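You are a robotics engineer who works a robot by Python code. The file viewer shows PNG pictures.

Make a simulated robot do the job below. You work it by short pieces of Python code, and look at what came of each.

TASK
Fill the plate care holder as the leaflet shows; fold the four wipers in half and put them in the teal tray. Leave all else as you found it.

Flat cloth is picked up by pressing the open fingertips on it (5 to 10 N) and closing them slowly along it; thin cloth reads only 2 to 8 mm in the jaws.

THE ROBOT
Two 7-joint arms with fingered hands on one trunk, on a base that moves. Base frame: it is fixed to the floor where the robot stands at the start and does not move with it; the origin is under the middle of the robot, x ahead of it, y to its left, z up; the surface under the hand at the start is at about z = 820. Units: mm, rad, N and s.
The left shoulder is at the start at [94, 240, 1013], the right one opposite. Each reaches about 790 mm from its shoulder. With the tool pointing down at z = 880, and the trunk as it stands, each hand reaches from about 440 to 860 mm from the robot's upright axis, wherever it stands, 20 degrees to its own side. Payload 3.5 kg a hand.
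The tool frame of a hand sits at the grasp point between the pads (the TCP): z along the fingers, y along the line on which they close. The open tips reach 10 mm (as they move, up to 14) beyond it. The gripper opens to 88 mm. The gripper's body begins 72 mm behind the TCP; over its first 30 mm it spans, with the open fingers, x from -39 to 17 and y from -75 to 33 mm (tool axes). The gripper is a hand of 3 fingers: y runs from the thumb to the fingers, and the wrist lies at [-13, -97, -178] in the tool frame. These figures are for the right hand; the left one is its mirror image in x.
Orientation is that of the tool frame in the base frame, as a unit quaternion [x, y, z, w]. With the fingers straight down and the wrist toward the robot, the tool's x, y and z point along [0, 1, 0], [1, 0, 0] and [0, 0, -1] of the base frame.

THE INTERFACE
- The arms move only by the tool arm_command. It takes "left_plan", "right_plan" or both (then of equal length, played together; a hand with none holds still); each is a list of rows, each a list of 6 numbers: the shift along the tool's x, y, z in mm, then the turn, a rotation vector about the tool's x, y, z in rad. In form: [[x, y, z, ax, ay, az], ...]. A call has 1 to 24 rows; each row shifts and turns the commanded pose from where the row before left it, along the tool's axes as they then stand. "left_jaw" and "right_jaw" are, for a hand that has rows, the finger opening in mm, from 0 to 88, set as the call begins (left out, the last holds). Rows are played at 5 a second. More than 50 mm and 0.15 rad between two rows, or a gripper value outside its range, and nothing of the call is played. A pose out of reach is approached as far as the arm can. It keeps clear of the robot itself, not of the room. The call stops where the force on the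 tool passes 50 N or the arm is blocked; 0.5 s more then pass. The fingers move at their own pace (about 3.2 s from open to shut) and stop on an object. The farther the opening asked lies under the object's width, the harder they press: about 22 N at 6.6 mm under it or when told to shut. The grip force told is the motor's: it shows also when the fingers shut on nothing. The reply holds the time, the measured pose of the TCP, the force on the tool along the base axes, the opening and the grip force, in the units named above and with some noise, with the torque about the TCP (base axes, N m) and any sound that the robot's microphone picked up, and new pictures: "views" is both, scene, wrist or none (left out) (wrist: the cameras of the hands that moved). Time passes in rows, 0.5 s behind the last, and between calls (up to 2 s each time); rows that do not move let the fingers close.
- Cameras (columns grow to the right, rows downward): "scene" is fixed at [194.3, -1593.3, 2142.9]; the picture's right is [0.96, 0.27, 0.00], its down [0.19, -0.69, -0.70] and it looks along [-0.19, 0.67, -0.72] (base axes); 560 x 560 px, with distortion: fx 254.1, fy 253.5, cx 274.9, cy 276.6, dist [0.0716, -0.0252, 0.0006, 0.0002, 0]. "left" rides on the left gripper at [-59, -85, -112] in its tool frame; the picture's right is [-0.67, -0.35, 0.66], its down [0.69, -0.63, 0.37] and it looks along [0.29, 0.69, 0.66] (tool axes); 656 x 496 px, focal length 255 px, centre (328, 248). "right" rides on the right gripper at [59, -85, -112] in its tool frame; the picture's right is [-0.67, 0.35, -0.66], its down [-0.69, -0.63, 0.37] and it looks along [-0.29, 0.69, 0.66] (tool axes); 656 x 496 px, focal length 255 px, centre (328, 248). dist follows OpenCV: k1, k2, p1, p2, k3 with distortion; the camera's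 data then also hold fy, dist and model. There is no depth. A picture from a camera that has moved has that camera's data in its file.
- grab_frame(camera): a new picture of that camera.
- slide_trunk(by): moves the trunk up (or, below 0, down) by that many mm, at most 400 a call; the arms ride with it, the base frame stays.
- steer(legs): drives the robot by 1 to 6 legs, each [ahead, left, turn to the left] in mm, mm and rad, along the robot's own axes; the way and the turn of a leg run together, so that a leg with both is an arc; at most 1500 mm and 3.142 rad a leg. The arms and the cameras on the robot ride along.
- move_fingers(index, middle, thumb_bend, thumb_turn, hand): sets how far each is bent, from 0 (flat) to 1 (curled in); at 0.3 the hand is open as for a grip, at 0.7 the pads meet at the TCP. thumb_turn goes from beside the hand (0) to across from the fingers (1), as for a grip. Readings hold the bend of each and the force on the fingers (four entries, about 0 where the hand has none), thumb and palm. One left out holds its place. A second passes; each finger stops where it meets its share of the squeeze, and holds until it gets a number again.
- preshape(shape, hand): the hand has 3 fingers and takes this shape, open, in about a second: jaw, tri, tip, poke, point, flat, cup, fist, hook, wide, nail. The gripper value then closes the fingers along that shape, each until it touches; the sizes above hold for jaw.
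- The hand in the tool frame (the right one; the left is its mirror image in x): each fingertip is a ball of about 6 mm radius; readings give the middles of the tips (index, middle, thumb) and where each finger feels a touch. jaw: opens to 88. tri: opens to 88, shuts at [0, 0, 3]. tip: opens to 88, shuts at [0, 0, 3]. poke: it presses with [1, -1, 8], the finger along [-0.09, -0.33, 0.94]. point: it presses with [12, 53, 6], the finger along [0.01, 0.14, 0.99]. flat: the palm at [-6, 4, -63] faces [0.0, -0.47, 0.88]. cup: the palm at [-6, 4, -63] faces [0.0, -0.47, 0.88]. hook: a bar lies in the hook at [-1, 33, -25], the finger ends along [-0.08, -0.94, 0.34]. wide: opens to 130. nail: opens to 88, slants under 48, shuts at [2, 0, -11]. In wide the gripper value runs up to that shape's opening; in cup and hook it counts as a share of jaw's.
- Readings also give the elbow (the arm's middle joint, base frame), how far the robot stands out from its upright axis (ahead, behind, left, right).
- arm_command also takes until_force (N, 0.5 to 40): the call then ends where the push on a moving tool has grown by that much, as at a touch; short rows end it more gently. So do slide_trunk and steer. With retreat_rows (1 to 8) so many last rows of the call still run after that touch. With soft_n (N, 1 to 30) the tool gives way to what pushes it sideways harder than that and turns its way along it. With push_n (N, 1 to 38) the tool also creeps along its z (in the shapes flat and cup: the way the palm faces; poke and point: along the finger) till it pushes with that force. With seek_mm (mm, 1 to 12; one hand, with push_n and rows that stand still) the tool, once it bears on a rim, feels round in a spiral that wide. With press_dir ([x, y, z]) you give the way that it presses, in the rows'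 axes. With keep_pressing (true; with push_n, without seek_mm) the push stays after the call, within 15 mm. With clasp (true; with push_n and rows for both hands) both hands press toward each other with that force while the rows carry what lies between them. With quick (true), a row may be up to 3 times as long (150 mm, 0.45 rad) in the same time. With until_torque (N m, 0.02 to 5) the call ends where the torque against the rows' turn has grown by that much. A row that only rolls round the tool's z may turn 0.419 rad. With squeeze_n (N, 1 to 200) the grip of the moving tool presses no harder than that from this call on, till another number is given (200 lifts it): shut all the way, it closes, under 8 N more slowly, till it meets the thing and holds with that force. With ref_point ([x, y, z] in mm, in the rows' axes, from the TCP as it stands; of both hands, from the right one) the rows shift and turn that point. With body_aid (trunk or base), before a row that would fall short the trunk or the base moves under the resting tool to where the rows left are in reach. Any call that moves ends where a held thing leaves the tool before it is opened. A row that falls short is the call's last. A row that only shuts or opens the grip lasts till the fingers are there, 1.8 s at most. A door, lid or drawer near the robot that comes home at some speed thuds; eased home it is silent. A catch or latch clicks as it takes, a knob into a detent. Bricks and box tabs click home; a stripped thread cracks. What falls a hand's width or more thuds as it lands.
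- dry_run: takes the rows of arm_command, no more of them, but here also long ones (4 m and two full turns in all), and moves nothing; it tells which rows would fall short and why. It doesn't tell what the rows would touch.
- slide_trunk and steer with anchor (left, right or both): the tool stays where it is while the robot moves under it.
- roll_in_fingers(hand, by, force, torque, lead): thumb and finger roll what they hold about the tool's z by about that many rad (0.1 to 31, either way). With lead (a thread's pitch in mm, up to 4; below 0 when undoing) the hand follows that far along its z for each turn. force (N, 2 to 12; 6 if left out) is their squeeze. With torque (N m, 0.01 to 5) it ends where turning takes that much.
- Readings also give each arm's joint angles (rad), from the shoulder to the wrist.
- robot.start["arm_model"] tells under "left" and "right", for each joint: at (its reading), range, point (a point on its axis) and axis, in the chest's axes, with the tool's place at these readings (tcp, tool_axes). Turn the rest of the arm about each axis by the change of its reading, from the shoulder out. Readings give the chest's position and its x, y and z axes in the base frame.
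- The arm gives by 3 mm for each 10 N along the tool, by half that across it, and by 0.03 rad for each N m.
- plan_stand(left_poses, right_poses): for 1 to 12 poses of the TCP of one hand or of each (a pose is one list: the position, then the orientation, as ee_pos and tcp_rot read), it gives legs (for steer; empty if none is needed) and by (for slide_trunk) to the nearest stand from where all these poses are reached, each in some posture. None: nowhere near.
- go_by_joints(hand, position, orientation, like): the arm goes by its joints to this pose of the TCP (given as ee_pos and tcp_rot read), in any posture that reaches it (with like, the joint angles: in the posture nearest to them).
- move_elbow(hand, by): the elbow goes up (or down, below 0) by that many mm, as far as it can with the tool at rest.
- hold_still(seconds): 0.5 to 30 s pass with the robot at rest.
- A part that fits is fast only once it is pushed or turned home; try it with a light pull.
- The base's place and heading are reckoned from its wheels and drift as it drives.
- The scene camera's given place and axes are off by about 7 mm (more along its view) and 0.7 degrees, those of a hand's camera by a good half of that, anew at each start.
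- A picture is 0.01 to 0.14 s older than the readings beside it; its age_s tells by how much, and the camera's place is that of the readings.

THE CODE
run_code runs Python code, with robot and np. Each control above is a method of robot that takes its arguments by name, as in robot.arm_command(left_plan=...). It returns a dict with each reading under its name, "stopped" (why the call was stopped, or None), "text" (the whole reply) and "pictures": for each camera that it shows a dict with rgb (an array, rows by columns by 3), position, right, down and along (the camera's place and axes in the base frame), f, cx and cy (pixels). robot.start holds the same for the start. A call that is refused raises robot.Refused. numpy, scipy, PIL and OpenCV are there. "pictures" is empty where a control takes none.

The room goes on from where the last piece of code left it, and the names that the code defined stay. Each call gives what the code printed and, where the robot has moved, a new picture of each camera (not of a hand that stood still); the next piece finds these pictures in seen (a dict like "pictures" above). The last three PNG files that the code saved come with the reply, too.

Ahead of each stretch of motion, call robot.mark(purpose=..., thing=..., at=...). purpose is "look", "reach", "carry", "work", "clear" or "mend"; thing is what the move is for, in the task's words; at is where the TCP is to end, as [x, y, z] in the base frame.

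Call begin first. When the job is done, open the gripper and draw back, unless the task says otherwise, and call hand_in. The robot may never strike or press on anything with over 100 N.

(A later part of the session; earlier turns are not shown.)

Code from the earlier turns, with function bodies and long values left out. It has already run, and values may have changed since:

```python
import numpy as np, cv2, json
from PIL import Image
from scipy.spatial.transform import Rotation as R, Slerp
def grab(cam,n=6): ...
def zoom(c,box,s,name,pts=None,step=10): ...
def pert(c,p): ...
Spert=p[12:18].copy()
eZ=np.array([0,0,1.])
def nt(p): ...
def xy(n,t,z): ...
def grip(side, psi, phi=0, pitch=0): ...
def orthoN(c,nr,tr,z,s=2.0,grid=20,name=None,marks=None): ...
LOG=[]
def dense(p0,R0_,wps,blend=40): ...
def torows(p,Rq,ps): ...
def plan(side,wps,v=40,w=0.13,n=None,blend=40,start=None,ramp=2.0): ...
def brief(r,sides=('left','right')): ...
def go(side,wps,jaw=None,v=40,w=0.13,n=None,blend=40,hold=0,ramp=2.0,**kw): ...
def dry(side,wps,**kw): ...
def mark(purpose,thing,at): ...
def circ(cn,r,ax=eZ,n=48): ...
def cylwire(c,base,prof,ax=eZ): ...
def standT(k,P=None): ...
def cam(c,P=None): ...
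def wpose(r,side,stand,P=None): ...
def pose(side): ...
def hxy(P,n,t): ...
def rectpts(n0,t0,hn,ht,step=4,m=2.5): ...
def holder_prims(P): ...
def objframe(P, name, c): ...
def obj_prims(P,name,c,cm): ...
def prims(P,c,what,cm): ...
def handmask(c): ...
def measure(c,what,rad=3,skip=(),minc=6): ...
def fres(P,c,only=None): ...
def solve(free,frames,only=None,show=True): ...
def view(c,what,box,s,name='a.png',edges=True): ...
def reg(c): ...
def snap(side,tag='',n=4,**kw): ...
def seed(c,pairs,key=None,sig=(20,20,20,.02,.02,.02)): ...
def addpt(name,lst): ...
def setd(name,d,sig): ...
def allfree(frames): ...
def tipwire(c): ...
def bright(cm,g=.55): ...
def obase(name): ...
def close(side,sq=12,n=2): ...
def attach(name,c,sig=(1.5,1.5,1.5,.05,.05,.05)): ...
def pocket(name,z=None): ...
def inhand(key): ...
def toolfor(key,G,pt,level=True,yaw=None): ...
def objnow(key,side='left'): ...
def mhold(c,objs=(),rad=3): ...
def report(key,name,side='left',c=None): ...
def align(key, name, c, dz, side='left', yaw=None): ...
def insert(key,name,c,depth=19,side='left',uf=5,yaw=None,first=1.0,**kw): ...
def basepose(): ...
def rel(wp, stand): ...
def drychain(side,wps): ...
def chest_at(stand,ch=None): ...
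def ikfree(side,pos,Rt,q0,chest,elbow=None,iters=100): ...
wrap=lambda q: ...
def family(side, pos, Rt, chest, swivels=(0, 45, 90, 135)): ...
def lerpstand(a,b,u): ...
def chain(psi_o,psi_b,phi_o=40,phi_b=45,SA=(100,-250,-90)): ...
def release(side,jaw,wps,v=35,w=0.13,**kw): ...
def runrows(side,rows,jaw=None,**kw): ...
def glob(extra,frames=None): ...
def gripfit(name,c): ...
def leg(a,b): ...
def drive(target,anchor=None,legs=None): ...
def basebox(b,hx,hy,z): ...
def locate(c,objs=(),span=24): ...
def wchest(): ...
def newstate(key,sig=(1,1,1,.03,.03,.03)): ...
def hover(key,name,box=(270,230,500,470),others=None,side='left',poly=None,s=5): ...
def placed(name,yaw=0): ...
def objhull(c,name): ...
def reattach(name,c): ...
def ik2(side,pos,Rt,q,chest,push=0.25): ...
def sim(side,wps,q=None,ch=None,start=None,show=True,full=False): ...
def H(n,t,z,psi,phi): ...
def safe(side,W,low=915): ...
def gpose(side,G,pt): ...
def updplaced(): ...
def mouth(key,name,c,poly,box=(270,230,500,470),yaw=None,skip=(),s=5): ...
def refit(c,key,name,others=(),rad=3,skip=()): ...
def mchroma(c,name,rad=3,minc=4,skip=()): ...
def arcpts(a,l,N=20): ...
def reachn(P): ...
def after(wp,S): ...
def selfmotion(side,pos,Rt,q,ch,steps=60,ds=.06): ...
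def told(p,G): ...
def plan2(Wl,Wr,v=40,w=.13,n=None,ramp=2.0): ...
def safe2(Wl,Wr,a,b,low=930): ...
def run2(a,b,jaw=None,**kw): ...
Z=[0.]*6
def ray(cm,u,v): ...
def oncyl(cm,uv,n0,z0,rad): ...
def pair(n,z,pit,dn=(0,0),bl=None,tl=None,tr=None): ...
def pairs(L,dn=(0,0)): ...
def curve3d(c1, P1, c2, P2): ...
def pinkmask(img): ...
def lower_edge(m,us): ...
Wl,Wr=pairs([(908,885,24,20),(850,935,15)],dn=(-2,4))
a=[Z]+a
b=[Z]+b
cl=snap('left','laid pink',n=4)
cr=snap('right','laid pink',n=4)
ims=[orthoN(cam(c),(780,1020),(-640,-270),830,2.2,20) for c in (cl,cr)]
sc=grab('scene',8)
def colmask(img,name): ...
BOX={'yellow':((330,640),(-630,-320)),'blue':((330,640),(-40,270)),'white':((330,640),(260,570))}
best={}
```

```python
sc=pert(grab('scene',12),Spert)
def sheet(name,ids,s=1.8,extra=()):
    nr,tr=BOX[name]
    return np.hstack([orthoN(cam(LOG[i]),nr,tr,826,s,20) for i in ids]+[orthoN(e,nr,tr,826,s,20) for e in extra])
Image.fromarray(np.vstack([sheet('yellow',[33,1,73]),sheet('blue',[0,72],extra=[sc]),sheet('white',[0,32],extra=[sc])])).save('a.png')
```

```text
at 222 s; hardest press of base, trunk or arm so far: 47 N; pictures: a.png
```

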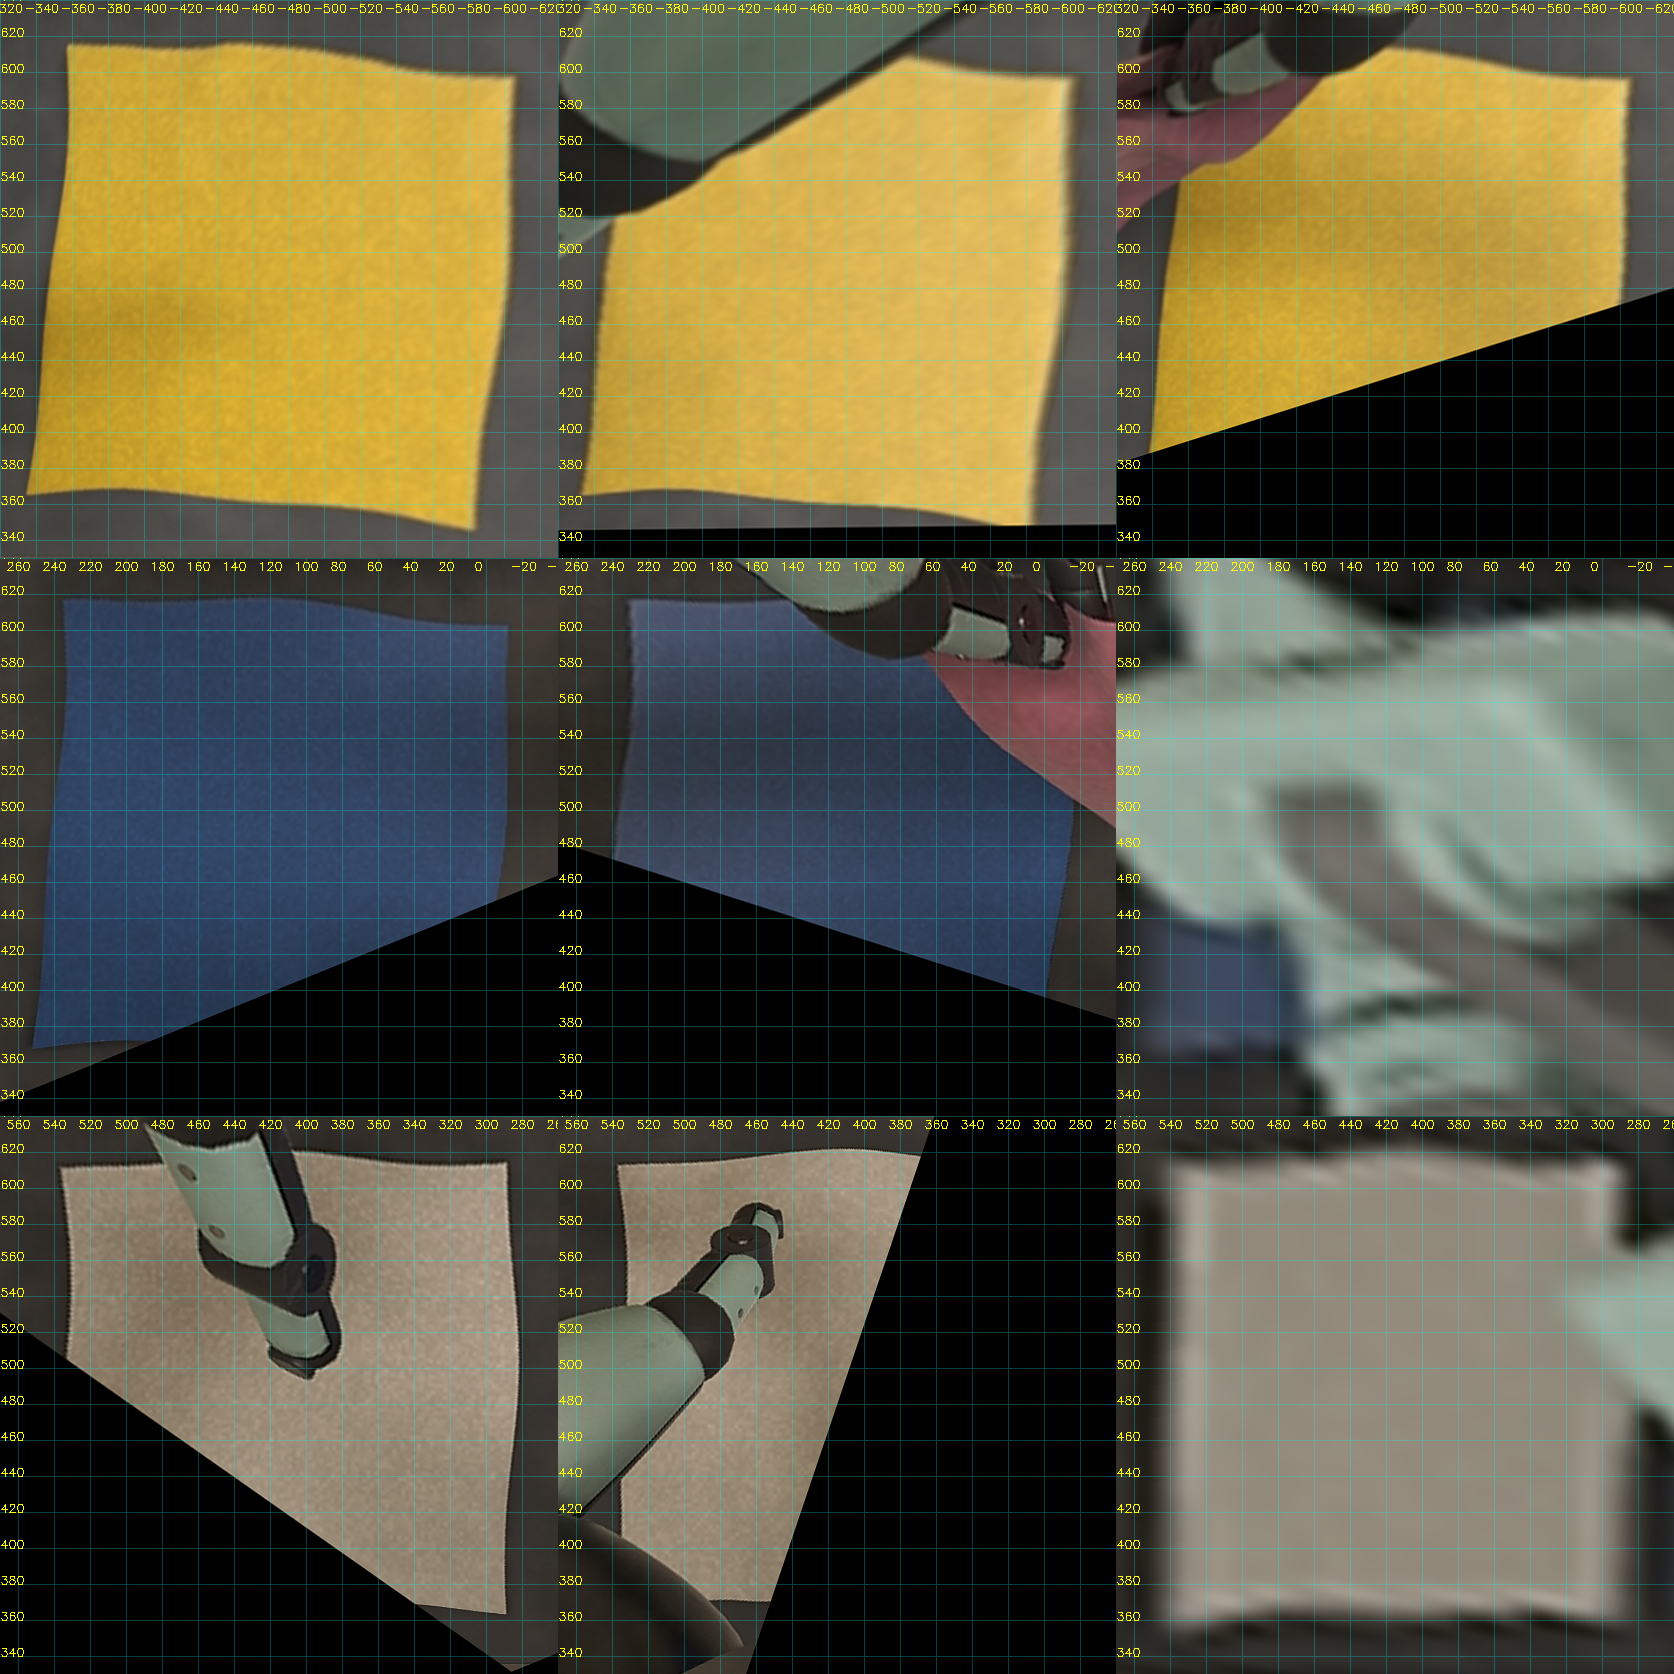

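```python
def pinchposes(ML,MR,inset=21,z=839):
    ML=np.array(ML,float);MR=np.array(MR,float); u=(ML-MR)/np.linalg.norm(ML-MR); psi=-np.degrees(np.arctan2(u[0],u[1]))
    l=ML-inset*u; r_=MR+inset*u
    return (xy(l[0],l[1],z),grip('left',psi,0,1.2)),(xy(r_[0],r_[1],z),grip('right',psi,0,1.2)),psi
yl,yr,psi=pinchposes((490,-349),(471.5,-600)); print(nt(yl[0]),nt(yr[0]),psi)
S=(-6,-460,0)
for s,w in (('left',yl),('right',yr)):
    sim(s,[(w[0]+xy(60,0,95),w[1],70),w],ch=chest_at(S),start=after(pose(s),S))
mark('reach','wipers',(yl[0]+yr[0])/2)
r=drive(S)
cl=snap('left','back',n=2); cr=snap('right','back',n=2)
ims=[orthoN(cam(c),(640,1020),(-660,-240),856,2,20) for c in (cl,cr)]
Image.fromarray(np.hstack(ims)).save('a.png')
```

```text
[ 488.456 -369.943  839.   ] [ 473.044 -579.057  839.   ] -4.215373454421979
sim [ 548. -370.  934.] err 0.0 q [ 2.12  1.09 -1.48  2.03  1.7  -1.55  1.89] elbow [ 361.  -78. 1138.] lowest 1083
sim [ 488. -370.  839.] err 0.0 q [ 1.98  1.05 -1.59  2.3   1.43 -1.59  2.22] elbow [ 374.  -77. 1100.] lowest 1100
sim [ 533. -579.  934.] err 0.0 q [ 2.39  1.16 -1.82  2.13 -2.24  1.42 -1.93] elbow [ 327. -844. 1189.] lowest 1119
sim [ 473. -579.  839.] err 0.0 q [ 2.25  1.1  -1.92  2.39 -2.59  1.47 -1.57] elbow [ 353. -837. 1157.] lowest 1157
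legs [[-61.61 -10.59  -0.  ]]
t 224.0 stopped: None
left nt [ 780.9 -371.4  934.5] F [1.9, -0.1, -1.6] w 39.4 g 0.0 ff [0.0, 0.0, 0.1, 0.0, 0.0, 0.0] elbow [ 412. -177. 1077.] q [1.99, 0.703, -1.431, 1.061, 1.358, -1.15, 1.318]
right nt [ 786.5 -562.5  934.6] F [-0.7, 0.6, 0.9] w 38.6 g 0.0 ff [0.0, 0.0, 0.0, 0.1, 0.0, 0.0] elbow [ 406. -740. 1109.] q [2.126, 0.712, -1.733, 1.038, -2.147, 0.969, -2.347]
{'hardest press of base, trunk or arm so far': '47 N', 'stops so far': 1}
base [  -4.793 -461.261   -0.036] [840.0, 260.0, 360.0, 360.0] [194.0, -424.3, 1015.3] [-105.0, 349.0]
at 224 s; hardest press of base, trunk or arm so far: 47 N; pictures: scene, right, left, a.png
```

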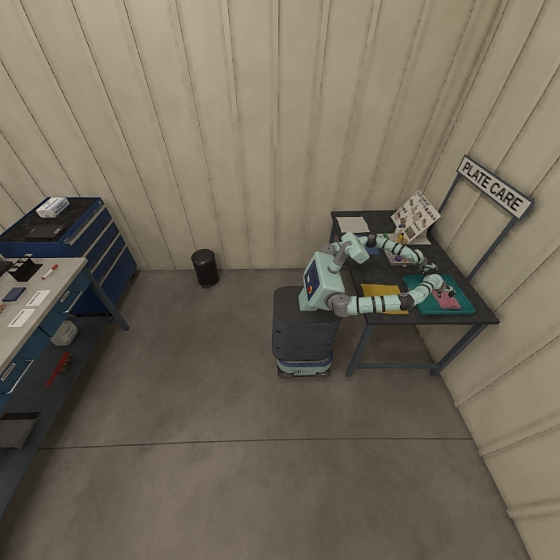

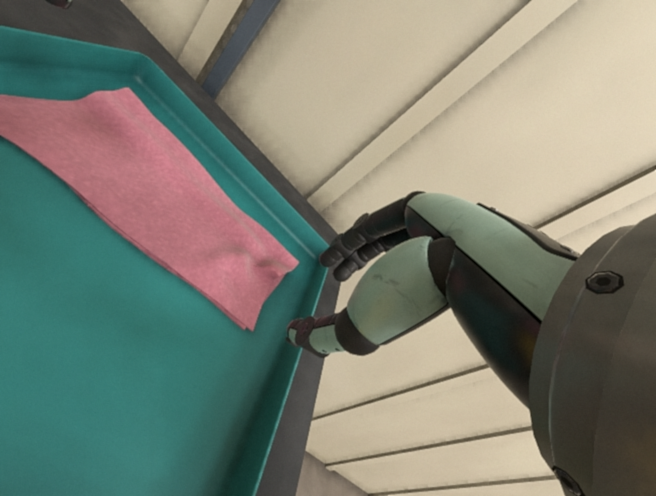

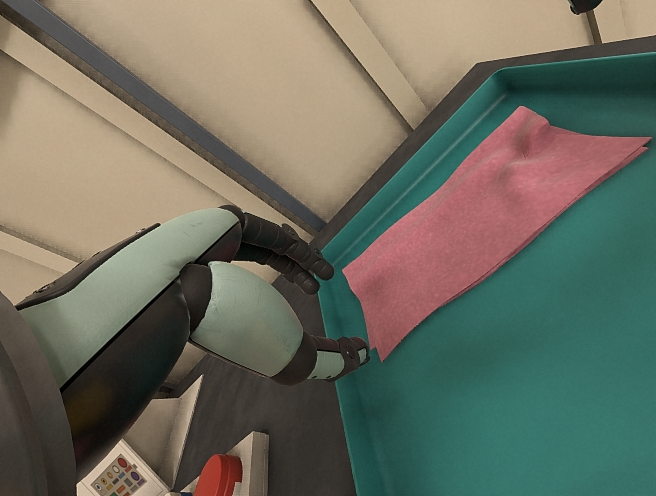

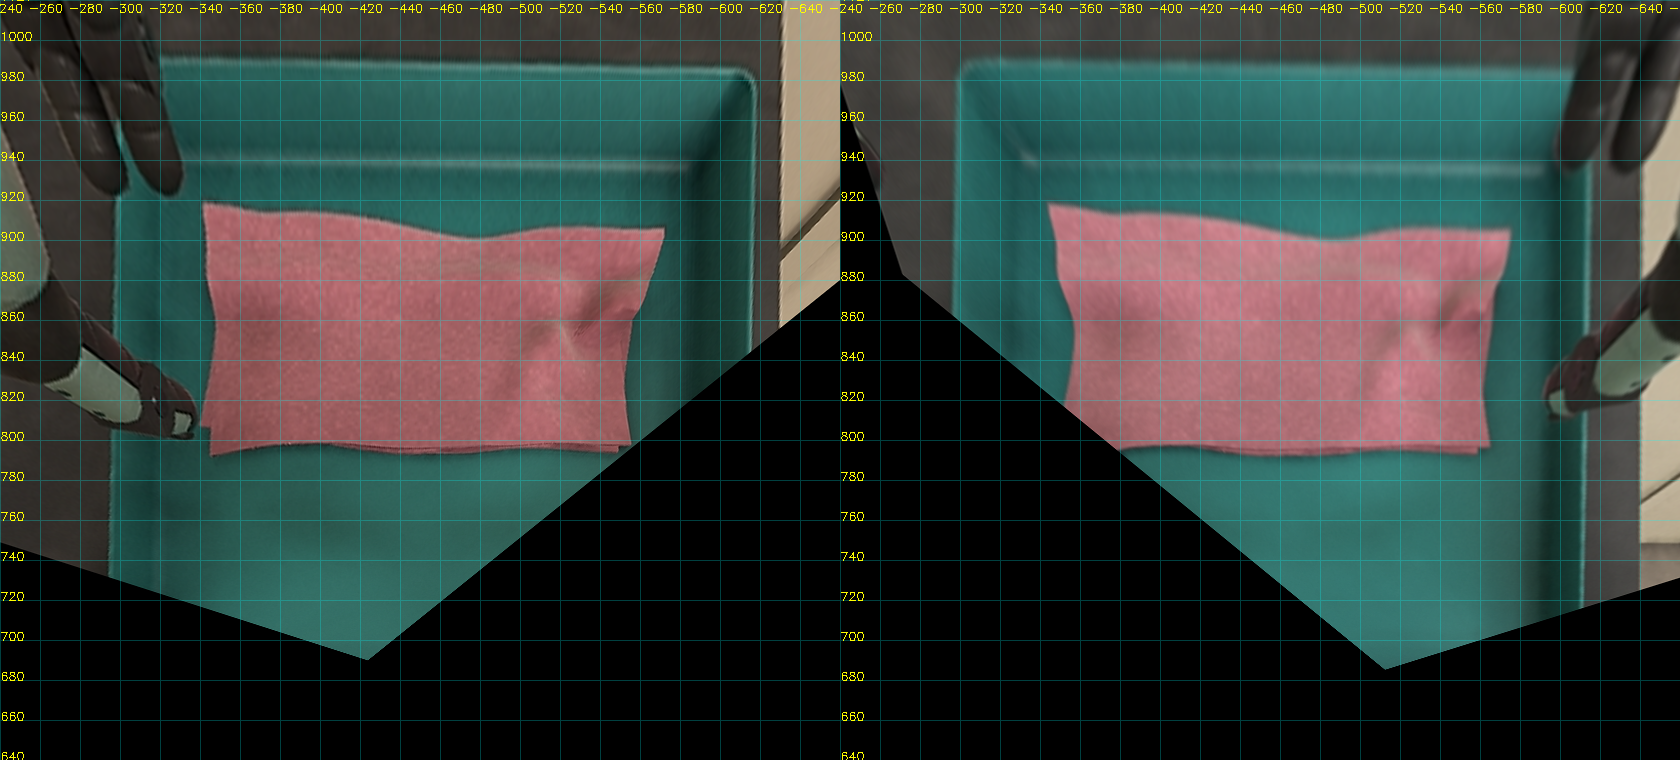

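```python
Wl=[(yl[0]+xy(45,0,80),yl[1],70),yl]; Wr=[(yr[0]+xy(45,0,80),yr[1],70),yr]
a,b=plan2(Wl,Wr,v=38,ramp=2.5); safe2(Wl,Wr,a,b)
r=run2(a,b,jaw=56)
def tops(nr,tr,z=826,s=2.2,marks=True,name='a.png',n=3,tag=''):
    global cl,cr
    cl=snap('left',tag,n=n); cr=snap('right',tag,n=n)
    mk=[[nt(pose(s_)[0])[:2]] for s_ in ('left','right')] if marks else None
    Image.fromarray(np.hstack([orthoN(cam(c),nr,tr,z,s,20,marks=mk) for c in (cl,cr)])).save(name)
tops((370,690),(-640,-310),tag='pre yellow')
print(nt(pose('left')[0]),nt(pose('right')[0]))
```

```text
left elbow lowest 1080 err 0.0 q [ 1.99  1.08 -1.59  2.32  1.44 -1.59  2.22]
right elbow lowest 1117 err 0.0 q [ 2.28  1.09 -1.91  2.4  -2.57  1.49 -1.56]
12 rows: every row is in reach
t 227.4 stopped: None
left nt [ 486.1 -370.   838.2] F [1.9, 0.1, -0.9] w 56.8 g 0.1 ff [0.0, 0.1, 0.1, 0.0, 0.0, 0.0] elbow [ 368.  -74. 1094.] q [1.979, 1.082, -1.573, 2.316, 1.438, -1.607, 2.217]
right nt [ 471.1 -580.1  838.5] F [0.6, 1.0, 0.6] w 57.5 g 0.1 ff [0.1, 0.0, 0.1, 0.0, 0.0, 0.0] elbow [ 353. -839. 1152.] q [2.258, 1.098, -1.894, 2.395, -2.585, 1.499, -1.574]
{"left joints allow a turn about the tool's z of": [2.618, -1.571], "right joints allow a turn about the tool's z of": [5.411, -1.047], 'hardest press of base, trunk or arm so far': '47 N', 'stops so far': 1}
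[ 488.779 -369.324  838.235] [ 473.814 -579.425  838.487]
at 227 s; hardest press of base, trunk or arm so far: 47 N; pictures: scene, right, left, a.png
```

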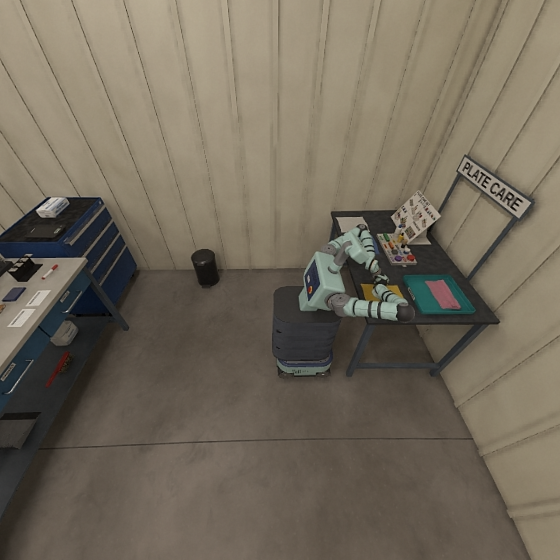

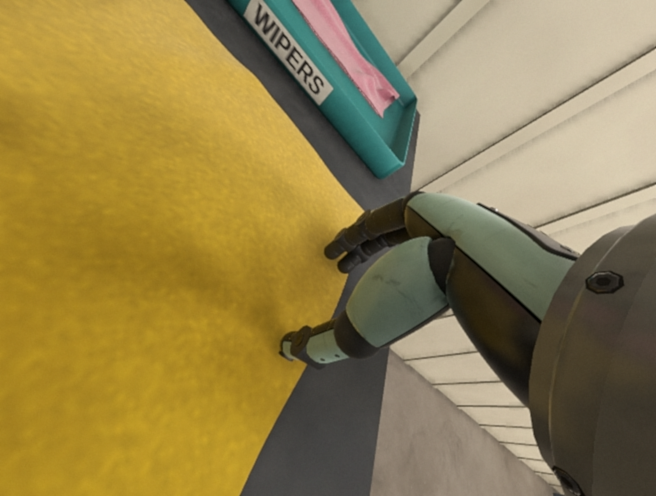

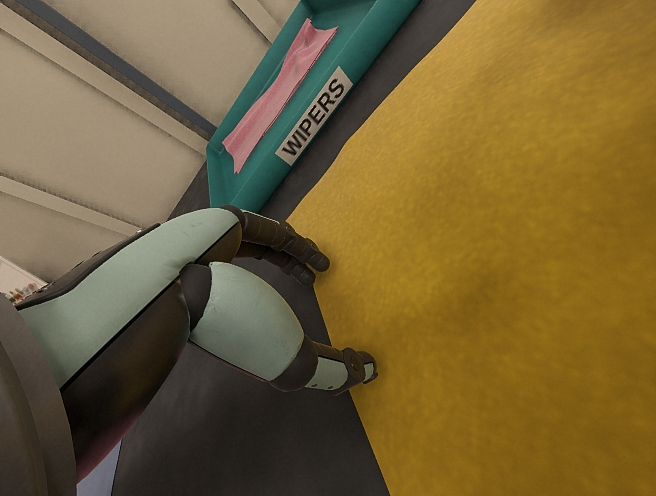

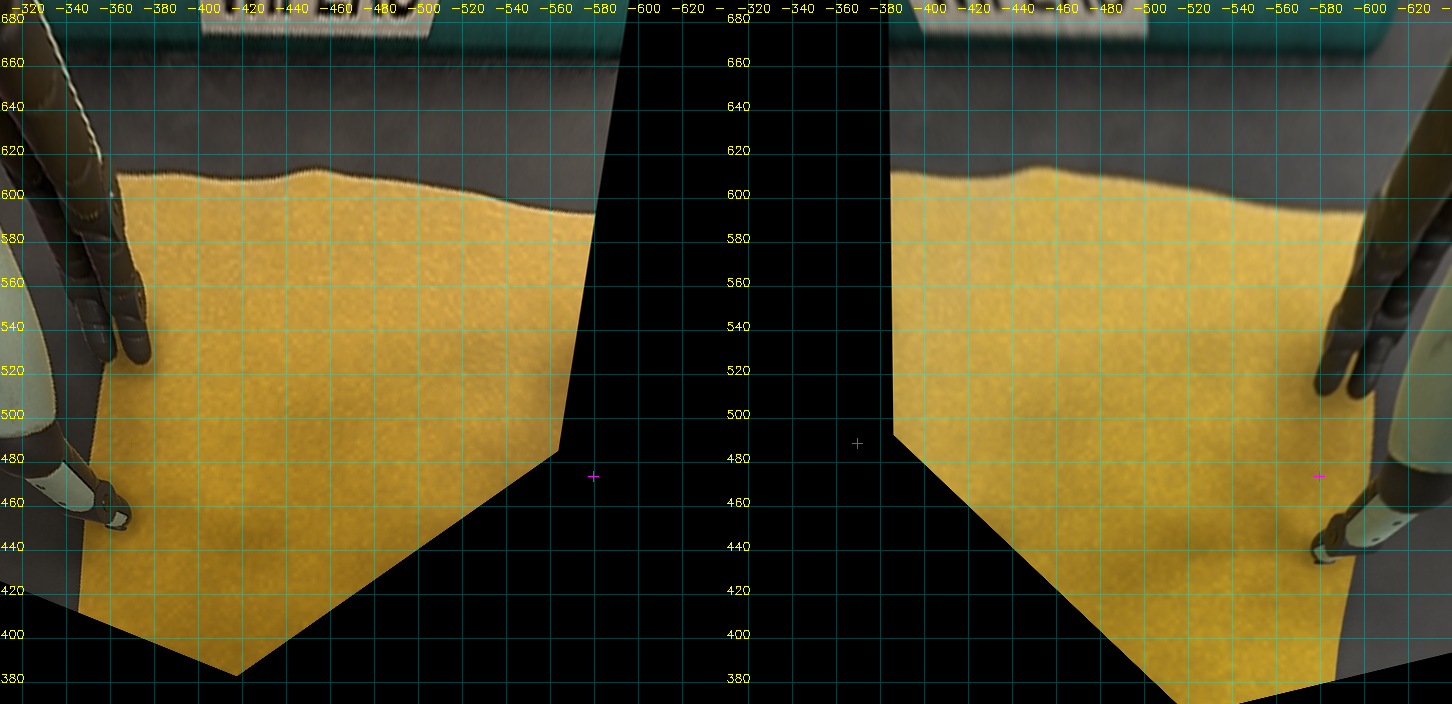

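```python
def press(dl,dr):
    out=[]
    for s,d in (('left',dl),('right',dr)):
        p,G=pose(s); v=G.inv().apply(xy(d[0],d[1],0)); out.append([[float(v[0]),float(v[1]),0.,0,0,0]]+[Z]*4)
    return run2(out[0],out[1],push_n=7)
mark('work','wipers',(yl[0]+yr[0])/2-8*eZ)
r=press((-2.5,-5),(-4.5,-1))
assert r['left_ft_force'][2]>4 and r['right_ft_force'][2]>4
r=run2([Z]*4,[Z]*4,jaw=0,push_n=7,squeeze_n=20)
print(r['left_fingertips'],r['right_fingertips'])
tops((350,670),(-640,-310),tag='pinch yellow')
```

```text
t 228.9 stopped: None
left nt [ 483.4 -375.4  830.8] F [2.0, 0.5, 6.4] w 55.1 g 0.1 ff [0.1, 0.0, 0.0, 0.1, 0.0, 0.0] elbow [ 374.  -80. 1089.] q [1.967, 1.054, -1.58, 2.307, 1.424, -1.613, 2.236]
right nt [ 466.1 -580.3  831. ] F [-0.1, -0.3, 7.1] w 57.1 g 0.1 ff [0.1, 0.0, 0.1, 0.0, 0.0, 0.1] elbow [ 356. -838. 1148.] q [2.239, 1.087, -1.902, 2.403, -2.609, 1.501, -1.553]
{'left_mean force': [2.1, 0.49, 3.97], 'right_mean force': [0.06, 0.11, 3.07], "left joints allow a turn about the tool's z of": [2.618, -1.571], "right joints allow a turn about the tool's z of": [5.411, -1.047], 'hardest press of base, trunk or arm so far': '47 N', 'stops so far': 1}
t 232.5 stopped: stopped in row 1 (right hand): the held thing left the tool; the commanded pose is now the measured one
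left nt [ 483.5 -376.8  828.6] F [-1.1, -2.1, 3.0] w 0.0 g 20.2 ff [0.0, 0.0, 0.0, 0.0, 0.0, 0.0] elbow [ 375.  -81. 1088.] q [1.963, 1.047, -1.583, 2.311, 1.415, -1.618, 2.25]
right nt [ 466.1 -581.2  830.8] F [2.4, 0.2, 3.9] w 18.9 g 0.2 ff [0.1, 0.1, 0.0, 0.0, 0.0, 0.0] elbow [ 355. -839. 1148.] q [2.241, 1.091, -1.902, 2.407, -2.611, 1.503, -1.553]
{"left joints allow a turn about the tool's z of": [2.618, -1.571], "right joints allow a turn about the tool's z of": [5.411, -1.047], 'hardest press of base, trunk or arm so far': '47 N', 'stops so far': 1, 'stopped in row 1 (right hand)': 'the held thing left the tool; the commanded pose is now the measured one'}
[[-4.4, -6.1, -0.1], [8.7, -0.2, 0.1], [3.7, -8.2, -0.3]] [[4.4, -0.9, 1.5], [-9.4, 15.3, 2.7], [-0.2, -25.5, 2.1]]
at 233 s; hardest press of base, trunk or arm so far: 47 N; pictures: scene, right, left, a.png
```

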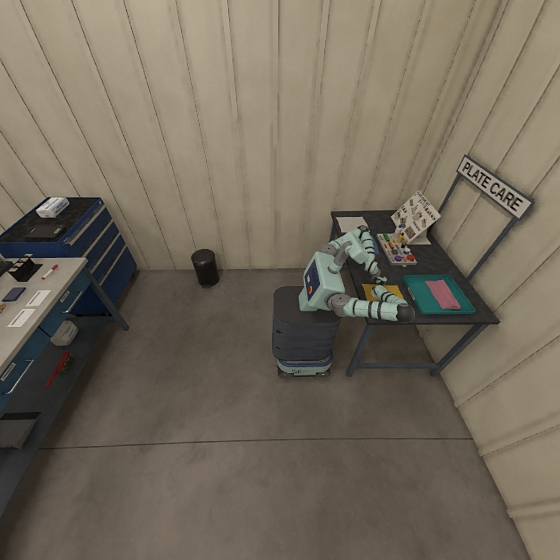

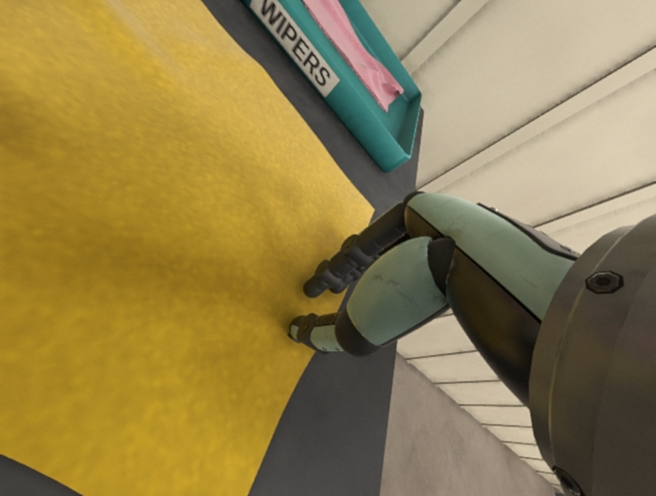

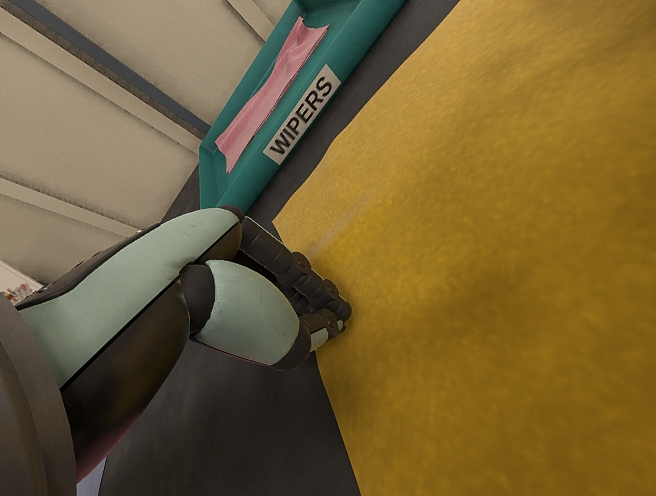

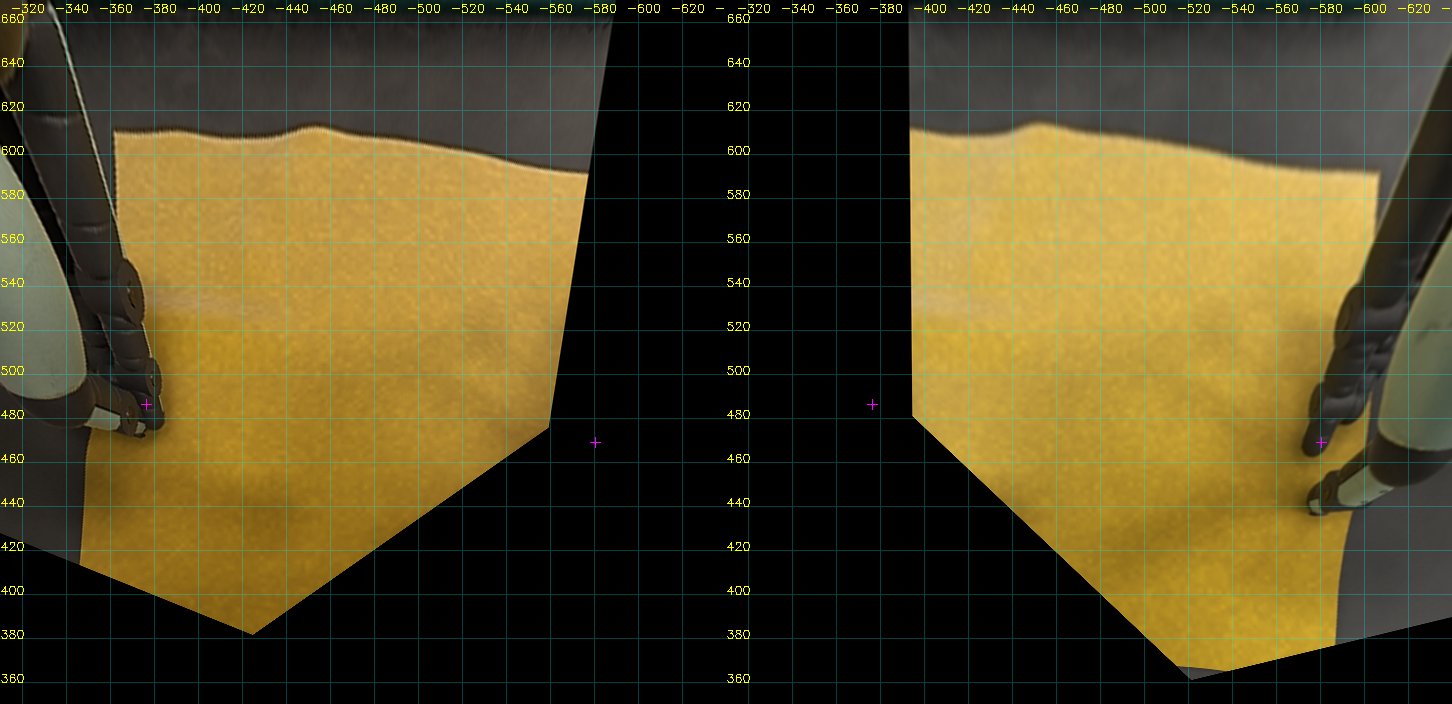

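```python
def pinchposes(ML,MR,inset=28,z=839,pit=0.):
    ML=np.array(ML,float);MR=np.array(MR,float); u=(ML-MR)/np.linalg.norm(ML-MR); psi=-np.degrees(np.arctan2(u[0],u[1]))
    l=ML-inset*u; r_=MR+inset*u
    return (xy(l[0],l[1],z),grip('left',psi,0,pit)),(xy(r_[0],r_[1],z),grip('right',psi,0,pit)),psi
yl,yr,psi=pinchposes((487.5,-352),(467.5,-601),inset=30); print(nt(yl[0]),nt(yr[0]),psi)
mark('mend','wipers',(yl[0]+yr[0])/2-8*eZ)
Wl=[(pose('left')[0]+10*eZ,yl[1],4),yl]; Wr=[(pose('right')[0]+9*eZ,yr[1],4),yr]
a,b=plan2(Wl,Wr,n=4,ramp=.5); a+=[Z]*5; b+=[Z]*5
r0=run2(a,b,jaw=56)
def cop(r,r0):
    for s in ('left','right'):
        F=nt(np.array(r[s+'_ft_force'])-np.array(r0[s+'_ft_force'])); T=nt(np.array(r[s+'_ft_torque'])-np.array(r0[s+'_ft_torque']))
        G=R.from_quat(r[s+'_tcp_rot']); print(s,'dF',F.round(1),'dT',T.round(2),'centre of push n,t',np.round([-T[1]/F[2]*1000,T[0]/F[2]*1000]),'tool z',nt(G.apply(eZ)),r[s+'_fingertips'])
r=run2([Z]*7,[Z]*7,push_n=10); cop(r,r0)
tops((350,670),(-640,-310),tag='press yellow')
```

```text
[ 485.098 -381.904  839.   ] [ 469.902 -571.096  839.   ] -4.592212010919773
t 234.6 stopped: None
left nt [ 482.2 -381.9  838. ] F [-0.2, 0.4, -0.9] w 54.6 g 0.1 ff [0.1, 0.1, 0.0, 0.0, 0.0, 0.0] elbow [ 374.  -85. 1095.] q [1.991, 1.044, -1.566, 2.293, 1.48, -1.611, 2.217]
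right nt [ 466.2 -571.6  837.8] F [-0.3, 0.8, -0.3] w 56.4 g 0.1 ff [0.0, 0.0, 0.0, 0.0, 0.0, 0.0] elbow [ 358. -831. 1152.] q [2.258, 1.066, -1.873, 2.384, -2.55, 1.511, -1.566]
{'left_mean force': [0.11, 0.46, -1.07], 'right_mean force': [-0.31, 0.85, -0.34], "left joints allow a turn about the tool's z of": [2.618, -1.571], "right joints allow a turn about the tool's z of": [5.411, -1.047], 'hardest press of base, trunk or arm so far': '47 N', 'stops so far': 1}
t 236.4 stopped: None
left nt [ 482.6 -381.6  830.5] F [0.1, 2.8, 12.1] w 57.8 g 4.0 ff [0.0, 0.1, 0.0, 0.1, 0.0, 0.1] elbow [ 376.  -86. 1089.] q [1.969, 1.033, -1.574, 2.286, 1.447, -1.609, 2.224]
right nt [ 465.8 -571.3  830.3] F [0.9, -1.3, 10.3] w 54.6 g 0.0 ff [0.0, 0.0, 0.1, 0.0, 0.0, 0.1] elbow [ 362. -828. 1147.] q [2.238, 1.049, -1.885, 2.375, -2.578, 1.513, -1.55]
{'left_mean force': [-0.04, 1.79, 7.37], 'right_mean force': [0.3, -0.55, 7.15], "left joints allow a turn about the tool's z of": [2.618, -1.571], "right joints allow a turn about the tool's z of": [5.411, -1.047], 'hardest press of base, trunk or arm so far': '47 N', 'stops so far': 1}
left dF [ 1.   2.2 13. ] dT [0.03 0.04 0.08] centre of push n,t [-3.  3.] tool z [ 0.002  0.004 -1.   ] [[-4.7, 33.3, 2.5], [9.6, 34.1, 4.2], [0.4, -34.6, 3.4]]
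right dF [ 0.5 -2.4 10.6] dT [-0.08  0.09 -0.03] centre of push n,t [-8. -7.] tool z [ 0.007  0.    -1.   ] [[5.4, 33.7, 2.8], [-9.0, 33.7, 2.7], [0.7, -35.0, 1.8]]
at 236 s; hardest press of base, trunk or arm so far: 47 N; pictures: scene, right, left, a.png
```

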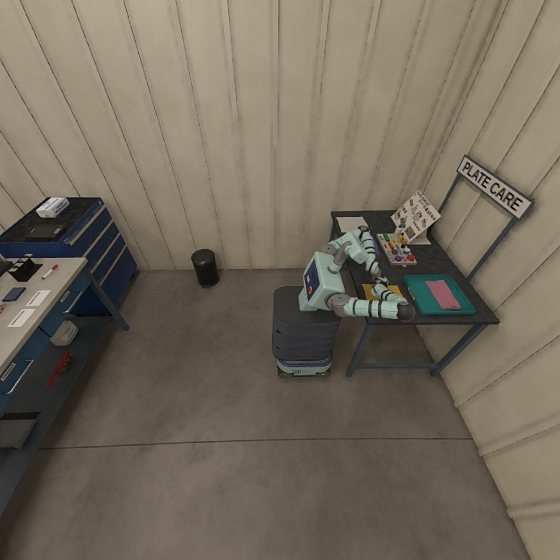

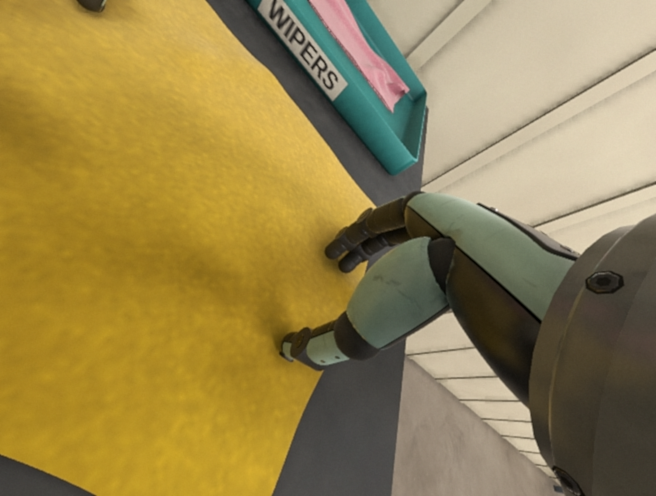

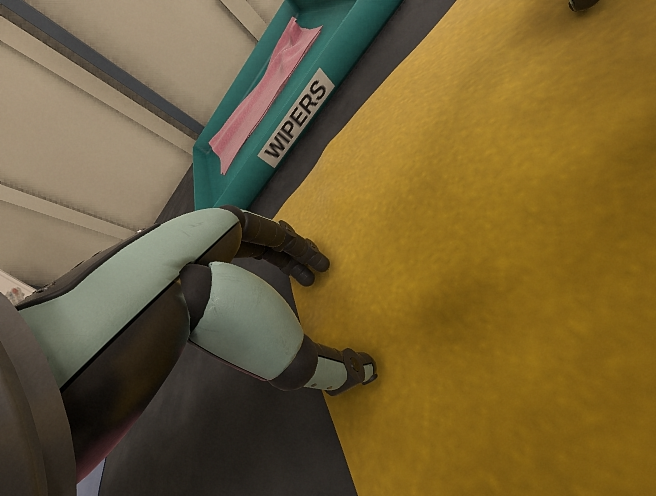

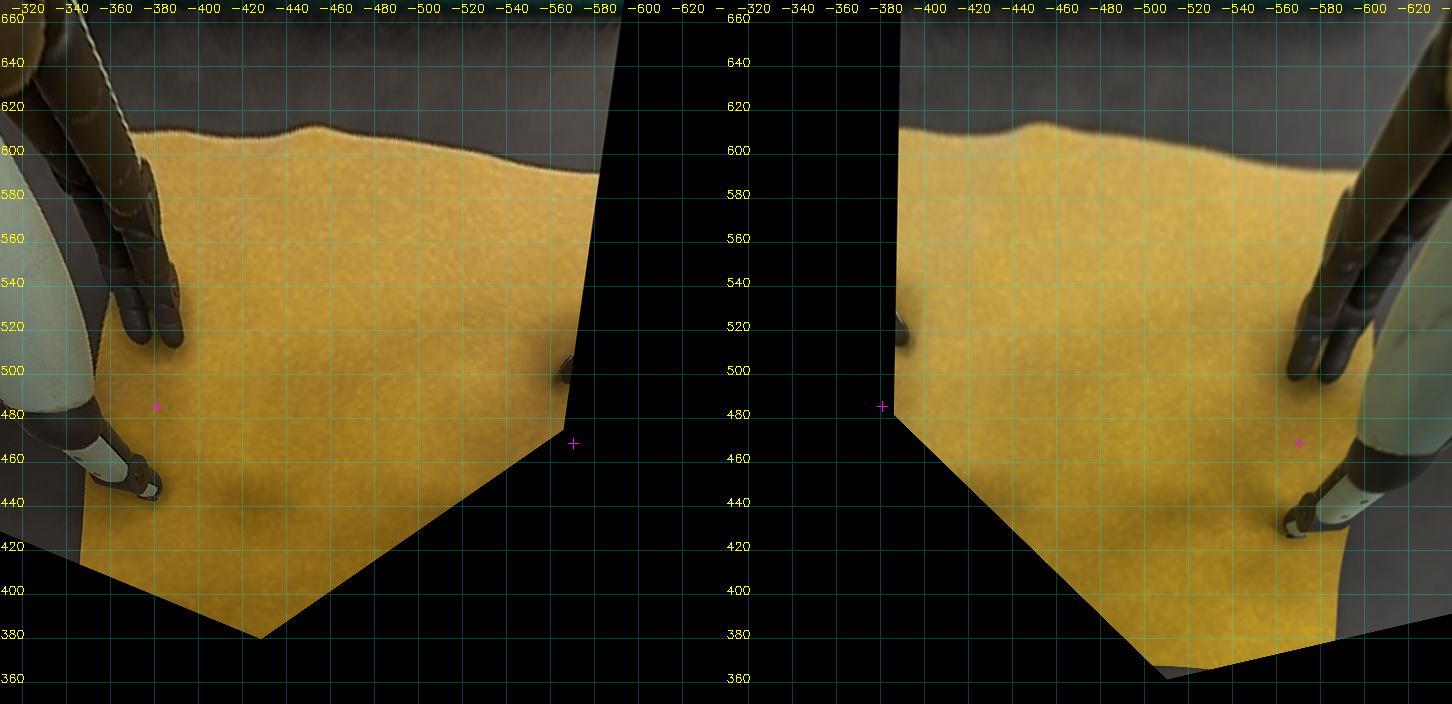

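```python
mark('work','wipers',(yl[0]+yr[0])/2-8*eZ)
r=run2([Z]*3,[Z]*3,jaw=32,push_n=9); cop(r,r0)
tops((350,670),(-640,-310),tag='half yellow')
```

```text
t 238.1 stopped: stopped in row 1 (left hand): the held thing left the tool; the commanded pose is now the measured one
left nt [ 483.7 -381.7  830.6] F [-0.2, 1.8, 2.8] w 32.5 g 0.1 ff [0.1, 0.0, 0.1, 0.0, 0.0, 0.0] elbow [ 376.  -86. 1089.] q [1.97, 1.033, -1.574, 2.292, 1.443, -1.613, 2.227]
right nt [ 466.4 -570.9  830.9] F [-0.1, -0.2, 4.5] w 28.9 g 0.1 ff [0.0, 0.1, 0.0, 0.0, 0.0, 0.1] elbow [ 361. -829. 1148.] q [2.241, 1.052, -1.881, 2.379, -2.573, 1.511, -1.555]
{"left joints allow a turn about the tool's z of": [2.618, -1.571], "right joints allow a turn about the tool's z of": [5.411, -1.047], 'hardest press of base, trunk or arm so far': '47 N', 'stops so far': 1, 'stopped in row 1 (left hand)': 'the held thing left the tool; the commanded pose is now the measured one'}
left dF [0.4 1.3 3.7] dT [-0.21  0.02 -0.08] centre of push n,t [ -6. -57.] tool z [ 0.008  0.003 -1.   ] [[-4.3, 22.6, 3.8], [9.0, 23.3, 3.0], [0.2, -22.3, 1.9]]
right dF [-0.1 -1.   4.8] dT [-0.05 -0.13  0.02] centre of push n,t [ 27. -11.] tool z [ 0.003  0.002 -1.   ] [[5.4, 21.5, 3.7], [-9.9, 21.7, 3.9], [-0.3, -22.6, 2.9]]
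at 238 s; hardest press of base, trunk or arm so far: 47 N; pictures: scene, right, left, a.png
```

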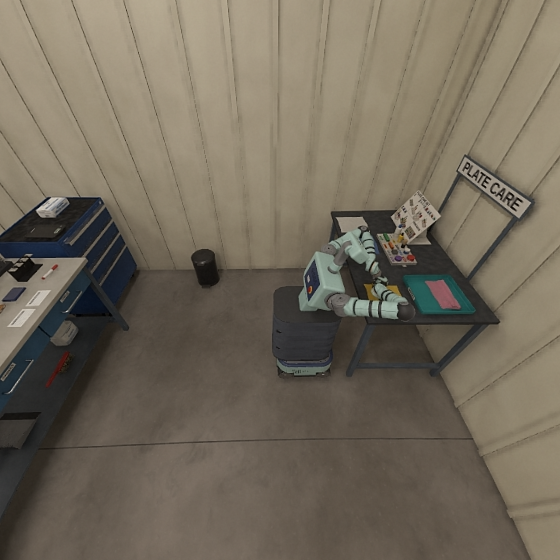

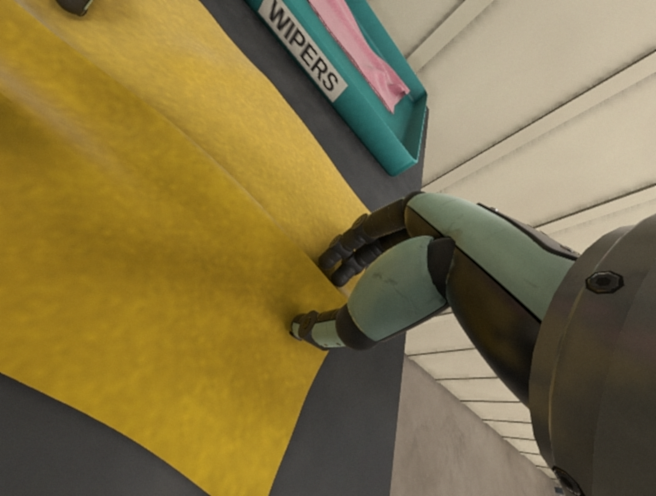

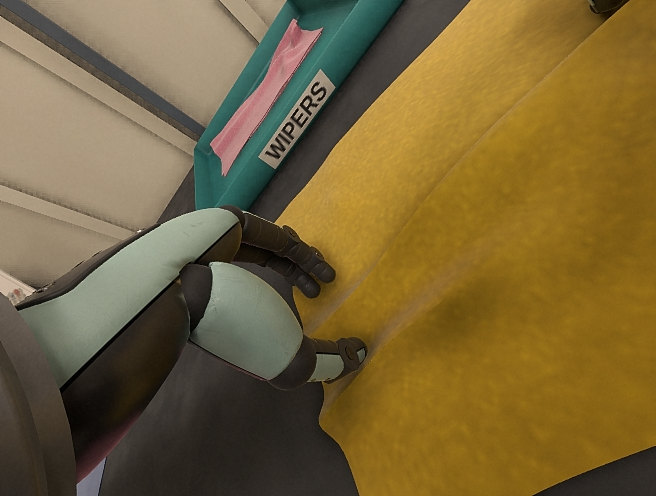

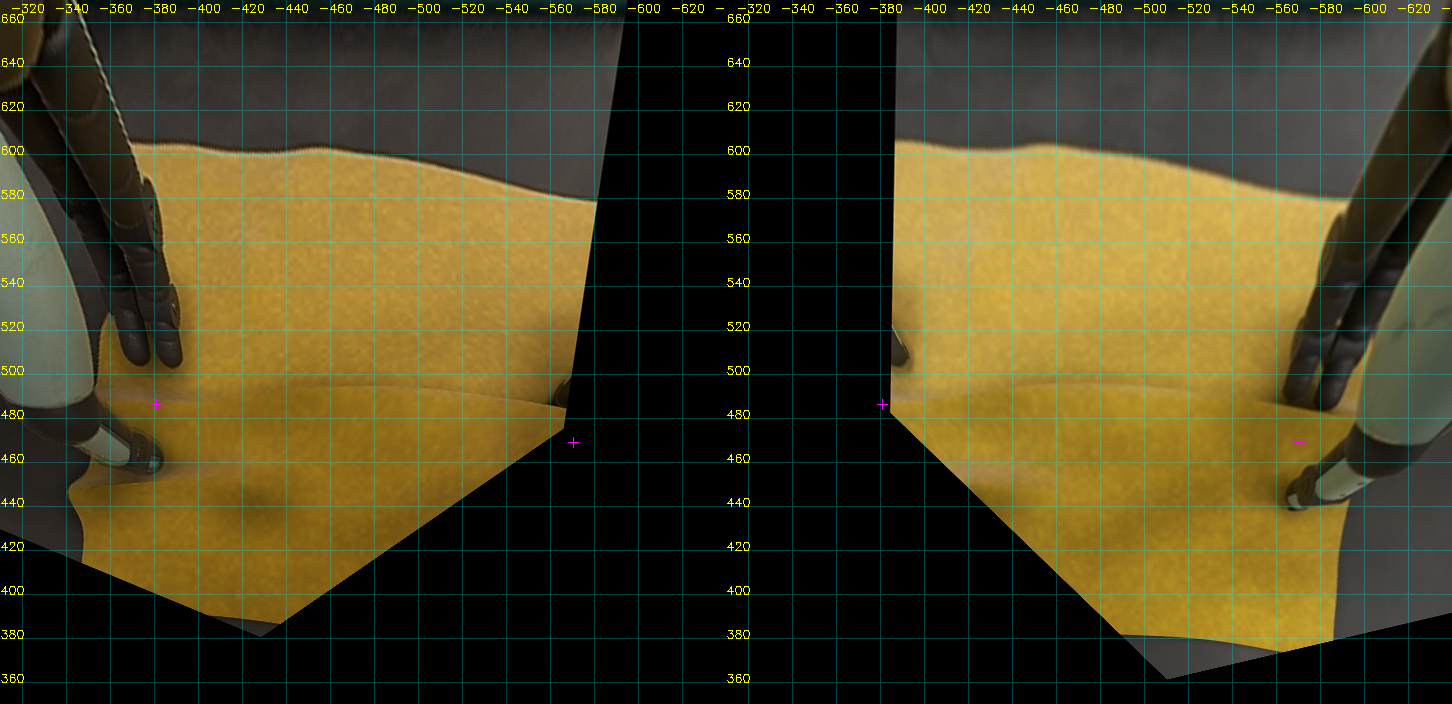

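```python
r=run2([Z]*4,[Z]*4,push_n=10); cop(r,r0)
r=run2([Z]*4,[Z]*4,jaw=0,push_n=10,squeeze_n=20); cop(r,r0)
tops((350,670),(-640,-310),tag='pinch yellow')
```

```text
t 239.7 stopped: None
left nt [ 483.  -381.7  830.6] F [-1.9, 2.1, 10.3] w 34.9 g 0.1 ff [0.0, 0.0, 0.1, 0.0, 0.0, 0.1] elbow [ 377.  -86. 1088.] q [1.967, 1.031, -1.574, 2.285, 1.443, -1.609, 2.222]
right nt [ 466.1 -571.2  830.8] F [-1.0, -0.8, 12.3] w 31.3 g 0.0 ff [0.0, 0.0, 0.0, 0.1, 0.1, 0.0] elbow [ 361. -830. 1147.] q [2.236, 1.054, -1.881, 2.372, -2.569, 1.503, -1.557]
{'left_mean force': [-0.5, 1.65, 8.93], 'right_mean force': [-0.78, -0.33, 9.12], "left joints allow a turn about the tool's z of": [2.618, -1.571], "right joints allow a turn about the tool's z of": [5.411, -1.047], 'hardest press of base, trunk or arm so far': '47 N', 'stops so far': 1}
left dF [-1.1  2.1 11.2] dT [-0.12  0.05 -0.02] centre of push n,t [ -4. -11.] tool z [ 0.005  0.003 -1.   ] [[-5.1, 21.1, 3.4], [9.0, 23.3, 3.0], [0.3, -26.3, 3.0]]
right dF [-1.1 -1.3 12.6] dT [-0.03  0.1   0.04] centre of push n,t [-8. -2.] tool z [ 0.002  0.001 -1.   ] [[5.4, 21.5, 3.7], [-9.2, 22.1, 3.8], [-0.3, -22.6, 2.9]]
t 245.8 stopped: None
left nt [ 485.4 -382.   830.4] F [5.2, 2.8, 9.2] w 34.3 g 0.0 ff [0.1, 0.1, 0.0, 0.1, 0.1, 0.0] elbow [ 376.  -86. 1088.] q [1.967, 1.033, -1.573, 2.285, 1.442, -1.609, 2.22]
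right nt [ 467.6 -571.2  830.5] F [3.6, 0.0, 10.2] w 3.2 g 20.3 ff [0.1, 0.2, 0.1, 0.1, 0.0, 0.1] elbow [ 361. -829. 1148.] q [2.239, 1.052, -1.883, 2.375, -2.578, 1.511, -1.555]
{'left_mean force': [5.57, 2.96, 10.01], 'right_mean force': [3.55, -0.16, 10.43], "left joints allow a turn about the tool's z of": [2.618, -1.571], "right joints allow a turn about the tool's z of": [5.411, -1.047], 'hardest press of base, trunk or arm so far': '47 N', 'stops so far': 1}
left dF [ 5.9  0.7 10.1] dT [-0.1   0.12 -0.03] centre of push n,t [-12. -10.] tool z [ 0.008  0.003 -1.   ] [[-5.3, 21.5, 1.7], [8.8, 22.3, 2.3], [-0.3, -22.8, 2.2]]
right dF [ 3.5 -1.9 10.5] dT [ 0.05 -0.15  0.17] centre of push n,t [14.  5.] tool z [ 0.007  0.    -1.   ] [[9.5, 4.2, 2.2], [-7.7, 3.8, 2.2], [2.4, -5.5, 0.9]]
at 246 s; hardest press of base, trunk or arm so far: 47 N; pictures: scene, right, a.png
```

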